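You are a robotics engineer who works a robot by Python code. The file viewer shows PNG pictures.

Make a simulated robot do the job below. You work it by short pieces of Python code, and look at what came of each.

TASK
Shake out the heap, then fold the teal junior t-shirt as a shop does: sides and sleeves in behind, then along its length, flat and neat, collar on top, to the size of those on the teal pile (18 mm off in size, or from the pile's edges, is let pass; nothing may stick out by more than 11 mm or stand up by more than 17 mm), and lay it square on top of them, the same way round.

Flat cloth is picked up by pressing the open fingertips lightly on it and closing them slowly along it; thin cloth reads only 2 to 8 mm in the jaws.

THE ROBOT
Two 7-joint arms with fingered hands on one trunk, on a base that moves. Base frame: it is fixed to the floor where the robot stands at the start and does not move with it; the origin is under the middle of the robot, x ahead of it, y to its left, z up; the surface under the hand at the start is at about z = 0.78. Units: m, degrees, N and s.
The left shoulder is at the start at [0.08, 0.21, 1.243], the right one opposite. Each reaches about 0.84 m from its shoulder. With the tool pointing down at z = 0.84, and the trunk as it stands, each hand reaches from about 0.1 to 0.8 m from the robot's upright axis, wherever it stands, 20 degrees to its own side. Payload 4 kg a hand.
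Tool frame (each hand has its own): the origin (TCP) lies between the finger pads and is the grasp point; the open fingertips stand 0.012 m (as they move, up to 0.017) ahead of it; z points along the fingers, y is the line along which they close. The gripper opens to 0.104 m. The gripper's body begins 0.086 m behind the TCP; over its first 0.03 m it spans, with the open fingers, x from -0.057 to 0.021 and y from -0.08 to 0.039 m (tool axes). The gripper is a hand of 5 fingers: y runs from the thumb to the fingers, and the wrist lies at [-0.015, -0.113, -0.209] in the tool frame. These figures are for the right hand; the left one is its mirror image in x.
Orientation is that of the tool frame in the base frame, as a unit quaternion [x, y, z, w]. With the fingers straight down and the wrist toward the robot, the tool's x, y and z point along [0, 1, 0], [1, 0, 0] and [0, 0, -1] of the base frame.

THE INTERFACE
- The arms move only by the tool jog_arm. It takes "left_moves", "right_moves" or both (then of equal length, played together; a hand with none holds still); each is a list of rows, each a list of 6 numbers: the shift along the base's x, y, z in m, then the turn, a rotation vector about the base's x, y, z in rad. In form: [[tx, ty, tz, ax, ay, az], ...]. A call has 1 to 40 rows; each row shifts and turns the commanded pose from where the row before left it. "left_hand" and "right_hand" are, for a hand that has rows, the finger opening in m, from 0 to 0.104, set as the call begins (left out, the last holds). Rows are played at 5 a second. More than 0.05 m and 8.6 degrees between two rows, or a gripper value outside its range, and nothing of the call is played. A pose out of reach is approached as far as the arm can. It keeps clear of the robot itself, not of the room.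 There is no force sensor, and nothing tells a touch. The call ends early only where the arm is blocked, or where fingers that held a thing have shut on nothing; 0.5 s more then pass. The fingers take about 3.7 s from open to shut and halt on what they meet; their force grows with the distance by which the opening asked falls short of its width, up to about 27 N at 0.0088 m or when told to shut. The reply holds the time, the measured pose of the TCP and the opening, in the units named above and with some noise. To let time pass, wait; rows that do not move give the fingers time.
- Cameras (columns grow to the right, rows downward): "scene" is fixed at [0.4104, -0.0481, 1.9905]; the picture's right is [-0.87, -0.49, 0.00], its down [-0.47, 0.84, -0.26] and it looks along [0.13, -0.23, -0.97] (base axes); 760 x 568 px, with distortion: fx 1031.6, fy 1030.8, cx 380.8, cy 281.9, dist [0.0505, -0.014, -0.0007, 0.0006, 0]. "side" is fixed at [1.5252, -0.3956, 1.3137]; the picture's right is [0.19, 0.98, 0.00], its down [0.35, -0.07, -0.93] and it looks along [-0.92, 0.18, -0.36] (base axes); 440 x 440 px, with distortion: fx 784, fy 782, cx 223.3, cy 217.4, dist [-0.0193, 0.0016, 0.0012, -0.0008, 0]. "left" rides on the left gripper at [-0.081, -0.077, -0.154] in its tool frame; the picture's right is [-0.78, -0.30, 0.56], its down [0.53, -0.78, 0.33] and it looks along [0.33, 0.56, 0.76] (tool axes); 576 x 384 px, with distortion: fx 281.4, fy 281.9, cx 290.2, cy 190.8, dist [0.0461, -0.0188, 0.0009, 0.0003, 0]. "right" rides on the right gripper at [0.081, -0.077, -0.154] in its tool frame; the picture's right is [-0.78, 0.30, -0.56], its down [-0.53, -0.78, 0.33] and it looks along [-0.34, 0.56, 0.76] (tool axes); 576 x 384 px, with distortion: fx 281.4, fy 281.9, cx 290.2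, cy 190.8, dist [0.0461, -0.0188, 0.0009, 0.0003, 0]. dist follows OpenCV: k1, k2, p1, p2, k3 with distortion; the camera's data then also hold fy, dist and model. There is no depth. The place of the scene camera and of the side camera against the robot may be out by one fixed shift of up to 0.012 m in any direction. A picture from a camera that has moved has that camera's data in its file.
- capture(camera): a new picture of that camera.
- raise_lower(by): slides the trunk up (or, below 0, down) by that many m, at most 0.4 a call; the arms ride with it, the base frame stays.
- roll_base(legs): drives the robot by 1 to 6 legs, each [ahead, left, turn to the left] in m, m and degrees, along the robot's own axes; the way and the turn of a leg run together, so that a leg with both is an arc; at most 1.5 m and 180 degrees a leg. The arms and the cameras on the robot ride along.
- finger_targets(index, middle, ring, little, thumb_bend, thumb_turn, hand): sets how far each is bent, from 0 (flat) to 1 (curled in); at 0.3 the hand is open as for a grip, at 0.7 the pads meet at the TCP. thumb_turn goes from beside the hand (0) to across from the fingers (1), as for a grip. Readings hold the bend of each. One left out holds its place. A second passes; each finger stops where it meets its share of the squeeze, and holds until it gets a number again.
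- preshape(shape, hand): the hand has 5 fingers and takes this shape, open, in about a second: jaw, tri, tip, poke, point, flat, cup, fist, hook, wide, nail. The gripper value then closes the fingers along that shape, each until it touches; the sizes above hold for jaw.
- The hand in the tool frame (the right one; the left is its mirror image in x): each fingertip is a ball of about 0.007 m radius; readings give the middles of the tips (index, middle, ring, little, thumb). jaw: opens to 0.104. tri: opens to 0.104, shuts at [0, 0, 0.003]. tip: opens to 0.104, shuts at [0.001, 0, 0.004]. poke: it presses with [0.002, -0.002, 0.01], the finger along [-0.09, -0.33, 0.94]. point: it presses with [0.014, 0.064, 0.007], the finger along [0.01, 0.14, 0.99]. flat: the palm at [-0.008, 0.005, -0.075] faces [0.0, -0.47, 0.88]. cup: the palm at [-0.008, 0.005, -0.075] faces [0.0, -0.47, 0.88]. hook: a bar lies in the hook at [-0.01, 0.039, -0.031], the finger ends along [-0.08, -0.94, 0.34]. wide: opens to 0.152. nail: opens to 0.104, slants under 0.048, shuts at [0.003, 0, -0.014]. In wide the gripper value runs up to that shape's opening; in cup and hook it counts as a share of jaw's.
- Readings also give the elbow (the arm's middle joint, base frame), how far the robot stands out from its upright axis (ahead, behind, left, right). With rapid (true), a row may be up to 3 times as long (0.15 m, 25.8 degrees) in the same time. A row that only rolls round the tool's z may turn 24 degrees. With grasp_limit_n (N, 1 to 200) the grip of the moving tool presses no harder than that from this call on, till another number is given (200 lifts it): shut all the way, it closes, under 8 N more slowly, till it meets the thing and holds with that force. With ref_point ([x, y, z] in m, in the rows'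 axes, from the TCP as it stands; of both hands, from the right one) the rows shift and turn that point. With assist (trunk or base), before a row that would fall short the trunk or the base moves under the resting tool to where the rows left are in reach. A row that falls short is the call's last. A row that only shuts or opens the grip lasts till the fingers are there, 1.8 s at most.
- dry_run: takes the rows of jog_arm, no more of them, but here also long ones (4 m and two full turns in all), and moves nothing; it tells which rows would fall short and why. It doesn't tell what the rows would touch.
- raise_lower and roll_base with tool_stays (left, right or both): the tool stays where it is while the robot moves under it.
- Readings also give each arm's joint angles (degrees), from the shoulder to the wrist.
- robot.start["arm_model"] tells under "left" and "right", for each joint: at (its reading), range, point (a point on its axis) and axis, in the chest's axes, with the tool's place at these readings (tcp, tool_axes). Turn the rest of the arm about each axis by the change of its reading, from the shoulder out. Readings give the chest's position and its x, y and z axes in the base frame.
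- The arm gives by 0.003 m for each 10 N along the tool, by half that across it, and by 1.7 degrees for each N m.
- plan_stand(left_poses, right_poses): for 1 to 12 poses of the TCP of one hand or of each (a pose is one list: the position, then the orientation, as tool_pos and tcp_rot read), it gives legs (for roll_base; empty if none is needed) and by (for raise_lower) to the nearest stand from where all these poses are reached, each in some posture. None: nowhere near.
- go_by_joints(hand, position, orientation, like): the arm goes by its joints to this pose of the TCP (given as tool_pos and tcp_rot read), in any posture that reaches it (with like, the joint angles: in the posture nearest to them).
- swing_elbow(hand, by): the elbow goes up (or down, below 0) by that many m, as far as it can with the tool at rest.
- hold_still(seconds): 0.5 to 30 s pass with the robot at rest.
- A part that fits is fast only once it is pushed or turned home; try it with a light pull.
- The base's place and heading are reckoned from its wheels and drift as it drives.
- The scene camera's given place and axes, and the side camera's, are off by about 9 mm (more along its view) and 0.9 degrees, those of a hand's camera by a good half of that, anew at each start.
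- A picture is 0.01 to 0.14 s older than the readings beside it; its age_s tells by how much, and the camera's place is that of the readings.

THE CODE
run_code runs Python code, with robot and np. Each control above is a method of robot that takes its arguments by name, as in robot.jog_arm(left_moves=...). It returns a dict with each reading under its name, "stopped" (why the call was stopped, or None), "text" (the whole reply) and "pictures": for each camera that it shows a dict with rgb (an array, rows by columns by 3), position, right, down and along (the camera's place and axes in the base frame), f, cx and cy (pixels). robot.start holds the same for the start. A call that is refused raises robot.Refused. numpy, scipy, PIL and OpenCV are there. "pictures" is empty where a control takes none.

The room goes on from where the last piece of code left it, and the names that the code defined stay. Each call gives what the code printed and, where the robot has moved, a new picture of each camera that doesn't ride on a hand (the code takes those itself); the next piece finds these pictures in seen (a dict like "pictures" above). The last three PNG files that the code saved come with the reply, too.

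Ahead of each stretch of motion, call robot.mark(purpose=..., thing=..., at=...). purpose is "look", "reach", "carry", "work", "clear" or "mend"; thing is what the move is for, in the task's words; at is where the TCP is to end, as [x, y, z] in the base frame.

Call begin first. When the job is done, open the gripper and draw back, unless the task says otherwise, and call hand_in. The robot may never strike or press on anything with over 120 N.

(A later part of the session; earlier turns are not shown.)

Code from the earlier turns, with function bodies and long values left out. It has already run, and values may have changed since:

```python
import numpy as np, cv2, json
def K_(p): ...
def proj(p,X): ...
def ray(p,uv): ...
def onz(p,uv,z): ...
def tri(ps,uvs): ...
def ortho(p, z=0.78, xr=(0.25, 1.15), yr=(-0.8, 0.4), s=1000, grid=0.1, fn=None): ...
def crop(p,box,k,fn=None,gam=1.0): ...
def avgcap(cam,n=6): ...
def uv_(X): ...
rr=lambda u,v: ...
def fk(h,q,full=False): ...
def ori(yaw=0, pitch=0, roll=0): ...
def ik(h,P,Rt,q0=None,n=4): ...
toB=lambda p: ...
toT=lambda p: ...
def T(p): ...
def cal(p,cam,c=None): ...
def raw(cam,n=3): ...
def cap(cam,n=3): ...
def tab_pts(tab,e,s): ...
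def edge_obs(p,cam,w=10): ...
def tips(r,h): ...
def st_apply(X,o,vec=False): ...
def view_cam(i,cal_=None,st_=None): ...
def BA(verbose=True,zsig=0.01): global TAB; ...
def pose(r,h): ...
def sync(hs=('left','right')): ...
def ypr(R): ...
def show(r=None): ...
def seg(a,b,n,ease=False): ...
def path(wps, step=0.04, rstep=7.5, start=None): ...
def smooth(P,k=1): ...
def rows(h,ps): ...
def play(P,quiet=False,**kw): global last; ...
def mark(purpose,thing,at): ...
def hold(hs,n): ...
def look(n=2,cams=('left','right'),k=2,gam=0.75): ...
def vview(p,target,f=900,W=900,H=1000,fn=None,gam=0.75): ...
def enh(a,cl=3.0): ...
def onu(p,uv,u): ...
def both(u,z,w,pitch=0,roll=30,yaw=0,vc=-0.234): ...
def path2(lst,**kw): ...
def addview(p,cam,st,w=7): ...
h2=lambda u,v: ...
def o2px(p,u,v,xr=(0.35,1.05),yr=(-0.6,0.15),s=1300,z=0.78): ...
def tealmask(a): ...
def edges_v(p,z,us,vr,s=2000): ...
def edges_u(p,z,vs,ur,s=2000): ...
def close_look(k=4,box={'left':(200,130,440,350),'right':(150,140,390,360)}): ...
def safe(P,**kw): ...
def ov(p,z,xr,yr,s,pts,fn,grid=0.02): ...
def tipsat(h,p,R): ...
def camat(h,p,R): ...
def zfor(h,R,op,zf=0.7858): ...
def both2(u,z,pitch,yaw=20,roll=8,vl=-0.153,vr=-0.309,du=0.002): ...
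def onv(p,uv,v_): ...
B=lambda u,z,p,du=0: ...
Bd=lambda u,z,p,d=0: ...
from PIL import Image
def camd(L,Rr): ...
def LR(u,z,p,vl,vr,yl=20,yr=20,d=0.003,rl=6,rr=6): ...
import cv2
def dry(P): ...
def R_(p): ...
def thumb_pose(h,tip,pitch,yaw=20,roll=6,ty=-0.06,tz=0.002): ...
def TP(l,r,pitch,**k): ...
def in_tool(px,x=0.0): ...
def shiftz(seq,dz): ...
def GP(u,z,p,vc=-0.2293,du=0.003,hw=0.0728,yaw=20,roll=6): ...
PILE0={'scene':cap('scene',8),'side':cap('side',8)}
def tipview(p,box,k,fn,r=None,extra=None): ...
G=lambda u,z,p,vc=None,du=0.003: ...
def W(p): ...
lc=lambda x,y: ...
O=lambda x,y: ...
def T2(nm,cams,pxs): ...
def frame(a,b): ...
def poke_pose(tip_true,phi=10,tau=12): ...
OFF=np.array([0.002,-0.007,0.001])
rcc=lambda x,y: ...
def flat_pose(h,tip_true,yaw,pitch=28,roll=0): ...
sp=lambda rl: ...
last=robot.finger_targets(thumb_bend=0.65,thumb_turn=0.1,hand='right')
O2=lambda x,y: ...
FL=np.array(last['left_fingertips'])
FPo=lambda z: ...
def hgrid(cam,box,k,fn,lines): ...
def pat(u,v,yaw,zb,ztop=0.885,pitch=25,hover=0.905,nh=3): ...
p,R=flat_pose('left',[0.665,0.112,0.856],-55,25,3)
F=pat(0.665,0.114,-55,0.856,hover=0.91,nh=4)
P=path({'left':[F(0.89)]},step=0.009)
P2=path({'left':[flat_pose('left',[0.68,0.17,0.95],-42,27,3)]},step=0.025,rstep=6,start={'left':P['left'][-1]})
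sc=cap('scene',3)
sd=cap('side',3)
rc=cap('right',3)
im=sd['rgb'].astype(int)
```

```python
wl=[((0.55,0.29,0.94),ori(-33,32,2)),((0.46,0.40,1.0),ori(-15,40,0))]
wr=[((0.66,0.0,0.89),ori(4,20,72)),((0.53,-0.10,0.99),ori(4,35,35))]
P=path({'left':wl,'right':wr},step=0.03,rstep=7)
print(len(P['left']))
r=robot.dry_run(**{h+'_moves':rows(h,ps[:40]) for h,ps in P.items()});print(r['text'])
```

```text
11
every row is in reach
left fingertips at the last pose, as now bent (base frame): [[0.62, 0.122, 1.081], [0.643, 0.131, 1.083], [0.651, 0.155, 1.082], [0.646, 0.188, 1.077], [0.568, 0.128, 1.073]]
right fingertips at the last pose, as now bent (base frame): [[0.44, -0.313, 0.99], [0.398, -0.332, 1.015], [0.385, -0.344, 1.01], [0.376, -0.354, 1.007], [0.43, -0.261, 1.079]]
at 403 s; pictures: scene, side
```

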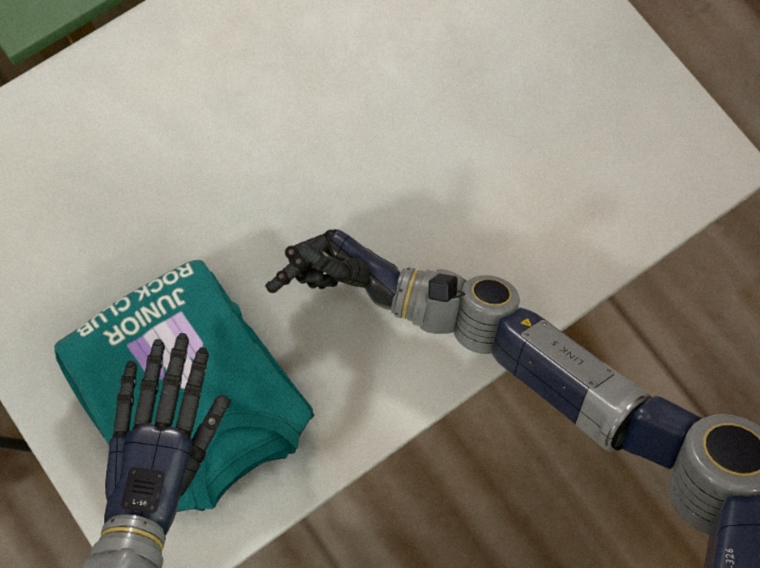

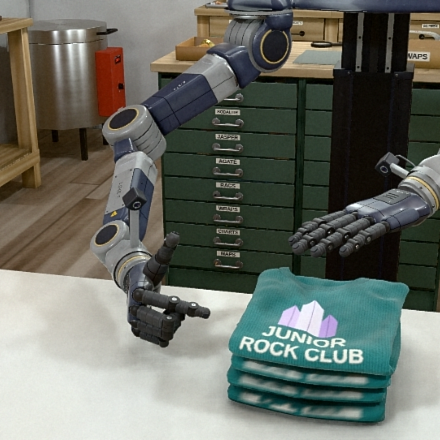

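```python
mark('clear','teal t-shirt',P['right'][-1][0].tolist())
safe(P)
last=robot.preshape(shape='jaw',hand='right')
print(last['left_opening'],last['right_opening'])
sc=cap('scene',4); sd=cap('side',4)
ortho(sc,0.864,(0.45,0.87),(0.0,0.40),2000,0.05,'a.png')
crop(sd,(200,240,440,440),4.5,'b.png',0.8)
lc=cap('left',3); crop(lc,(0,0,576,384),2,'c.png',0.75)
```

```text
t 406.0 stopped None chest z 1.1091
  left [0.4576 0.3995 1.0004] ypr [-15.   40.    0.1] err [-2.4 -0.5  0.4] open 0.0961 q [ 86  80 -93 136  20 -37  64] elb [0.06 0.71 1.06]
  right [ 0.5277 -0.1021  0.9911] ypr [ 3.9 35.3 35.2] err [-2.3 -2.1  1.1] open 0.0886 q [  92   96 -104  112   -6   -6  135] elb [ 0.05 -0.31  1.15]
0.0961 0.1017
at 407 s; pictures: scene, side, a.png, b.png, c.png
```

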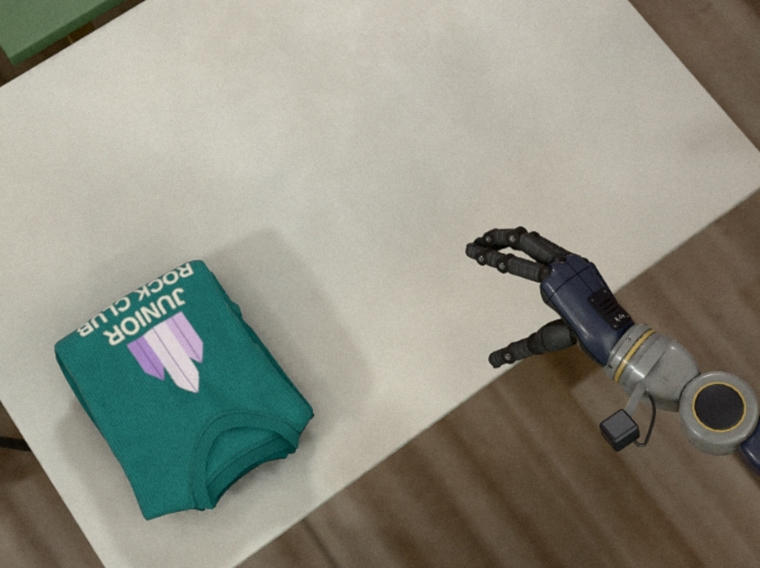

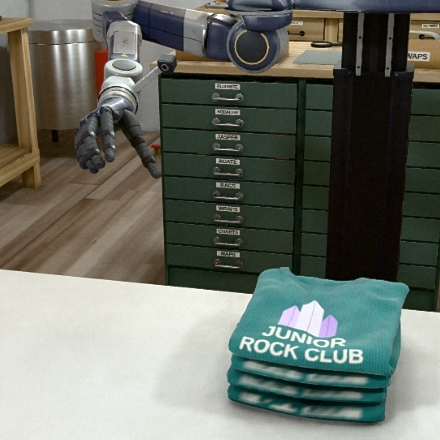

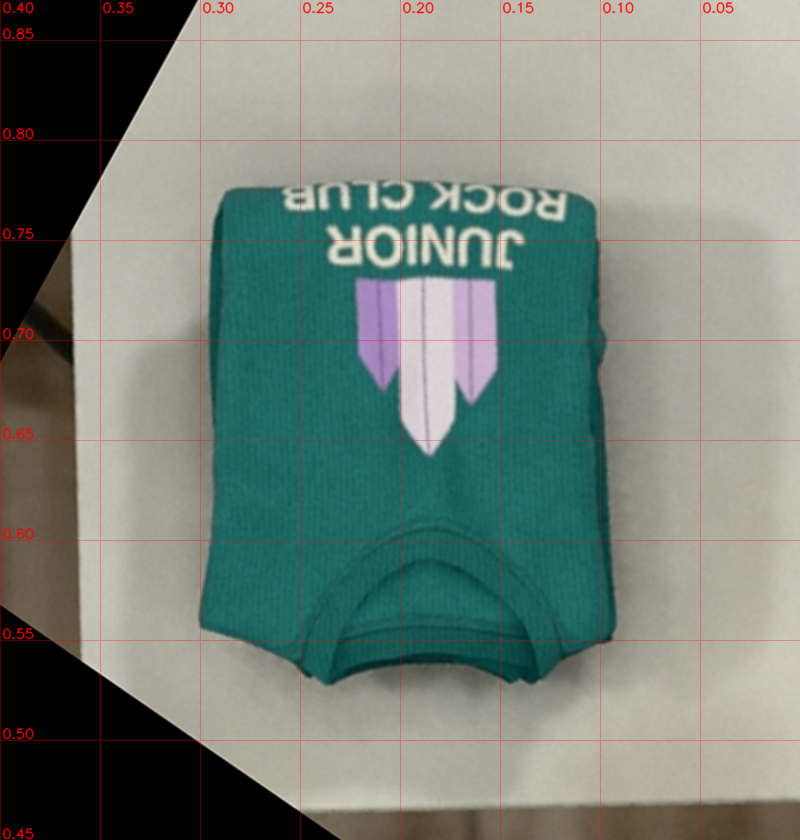

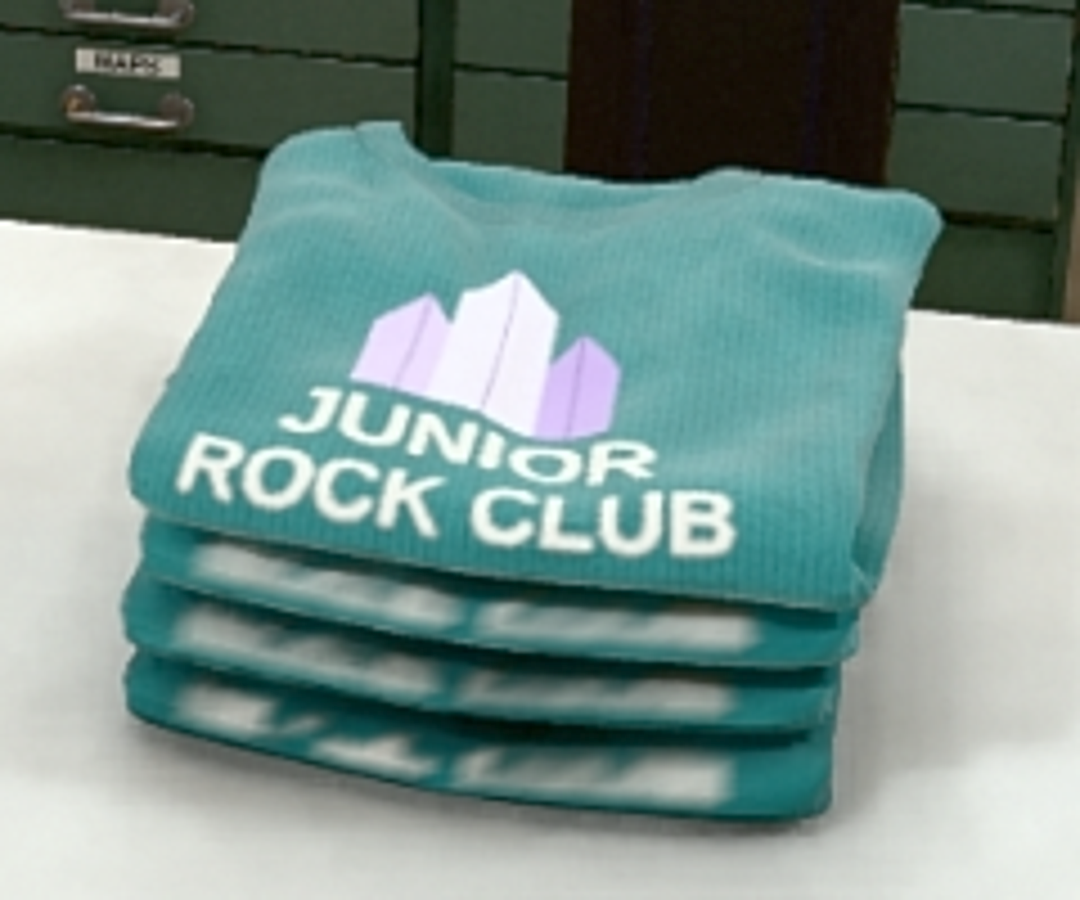

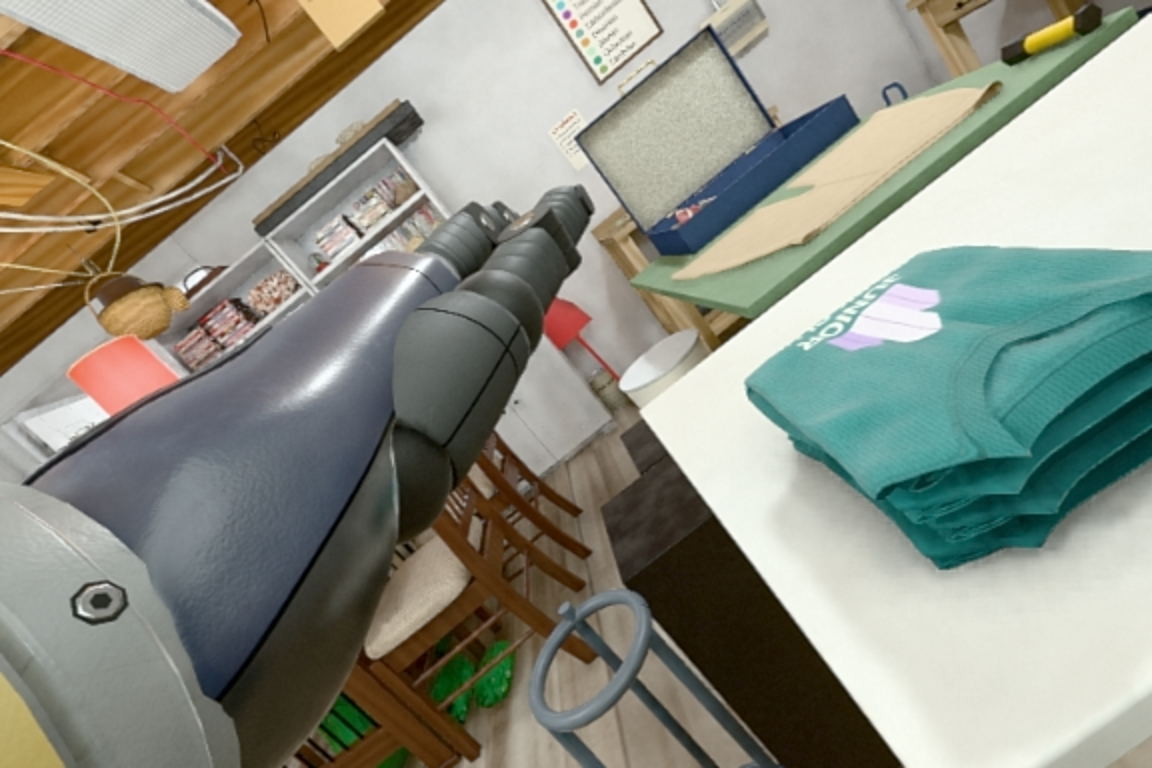

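```python
print(type(PILE0), PILE0.keys() if isinstance(PILE0,dict) else len(PILE0))
p0=PILE0['scene'] if isinstance(PILE0,dict) else PILE0[0]
def tealmask(im):
    im=im.astype(int)
    m=((im[...,1]-im[...,0]>25)&(im[...,2]-im[...,0]>15)).astype(np.uint8)
    m=cv2.morphologyEx(m,cv2.MORPH_CLOSE,np.ones((31,31),np.uint8))
    cs,_=cv2.findContours(m,cv2.RETR_EXTERNAL,cv2.CHAIN_APPROX_NONE)
    return max(cs,key=cv2.contourArea)
a0=ortho(p0,0.837,(0.48,0.83),(0.04,0.35),2500,0)
a1=ortho(sc,0.860,(0.48,0.83),(0.04,0.35),2500,0)
c0=tealmask(a0);c1=tealmask(a1)
for nm,c in (('pile',c0),('new',c1)):
    x,y,w,h=cv2.boundingRect(c);print(nm,'v',round(0.35-(x+w)/2500,3),round(0.35-x/2500,3),'u',round(0.83-(y+h)/2500,3),round(0.83-y/2500,3),'size',w/2.5,h/2.5,cv2.minAreaRect(c)[2])
b=a1.copy();cv2.drawContours(b,[c0],-1,(255,0,0),1)
Image.fromarray(np.hstack([a0,b])).save('a.png')
vview(W(lc),(0.62,0.2,0.84),f=1300,W=1000,H=700,fn='b.png')
rc=cap('right',3); vview(W(rc),(0.64,0.19,0.84),f=1200,W=1000,H=700,fn='c.png');
```

```text
<class 'dict'> dict_keys(['scene', 'side'])
pile v 0.09 0.291 u 0.531 0.778 size 201.6 246.8 89.55585479736328
new v 0.092 0.301 u 0.528 0.78 size 209.6 252.4 89.33380126953125
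at 407 s; pictures: a.png, b.png, c.png
```

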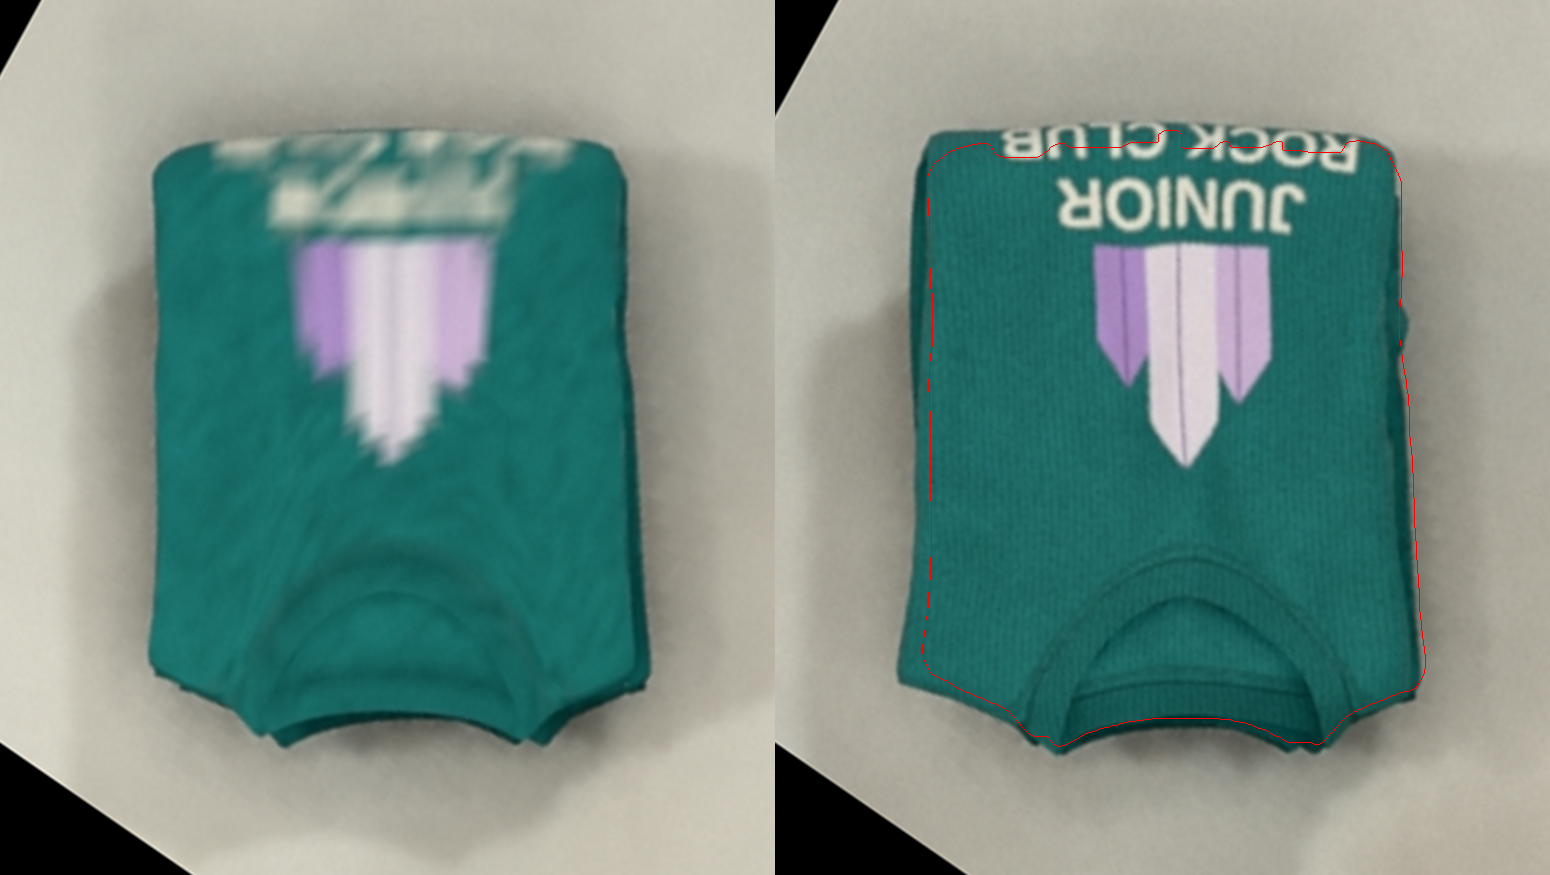

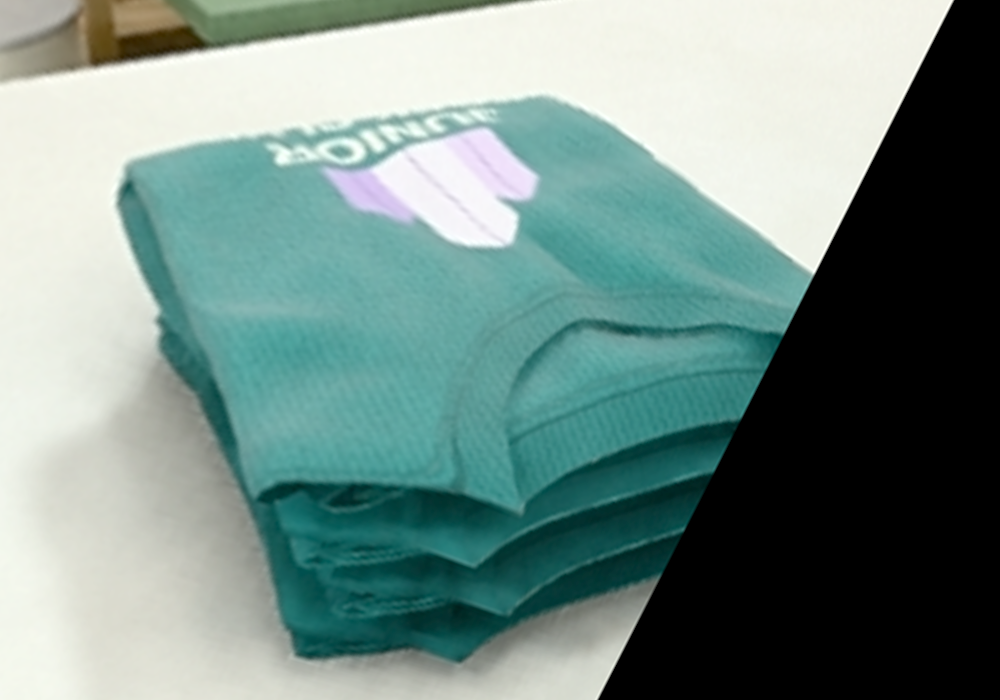

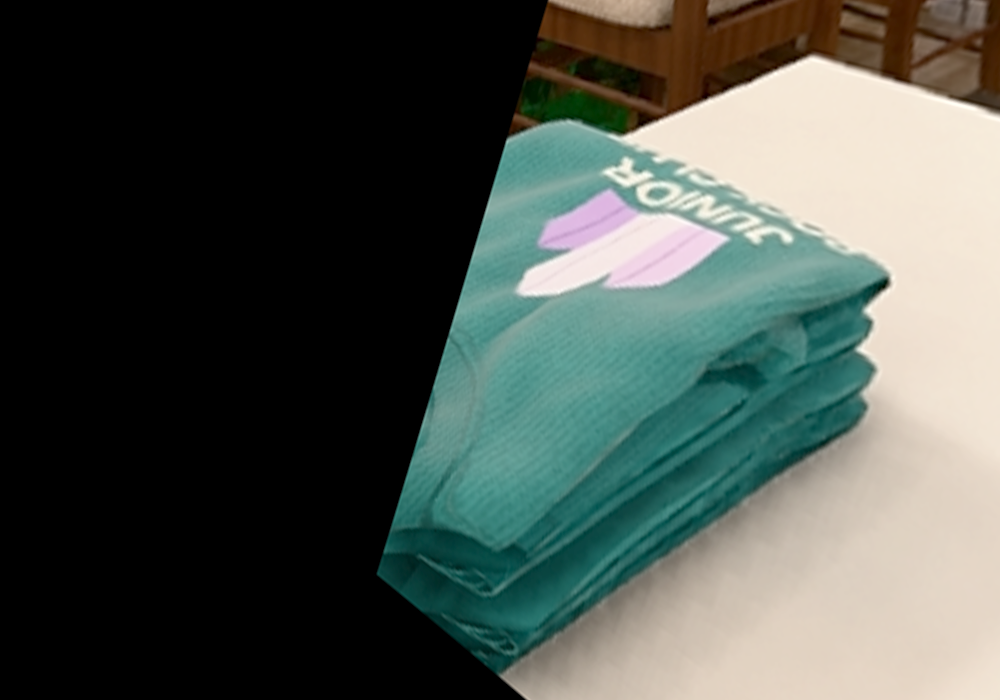

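Request:
hand_in()

```text
Handed in.
```

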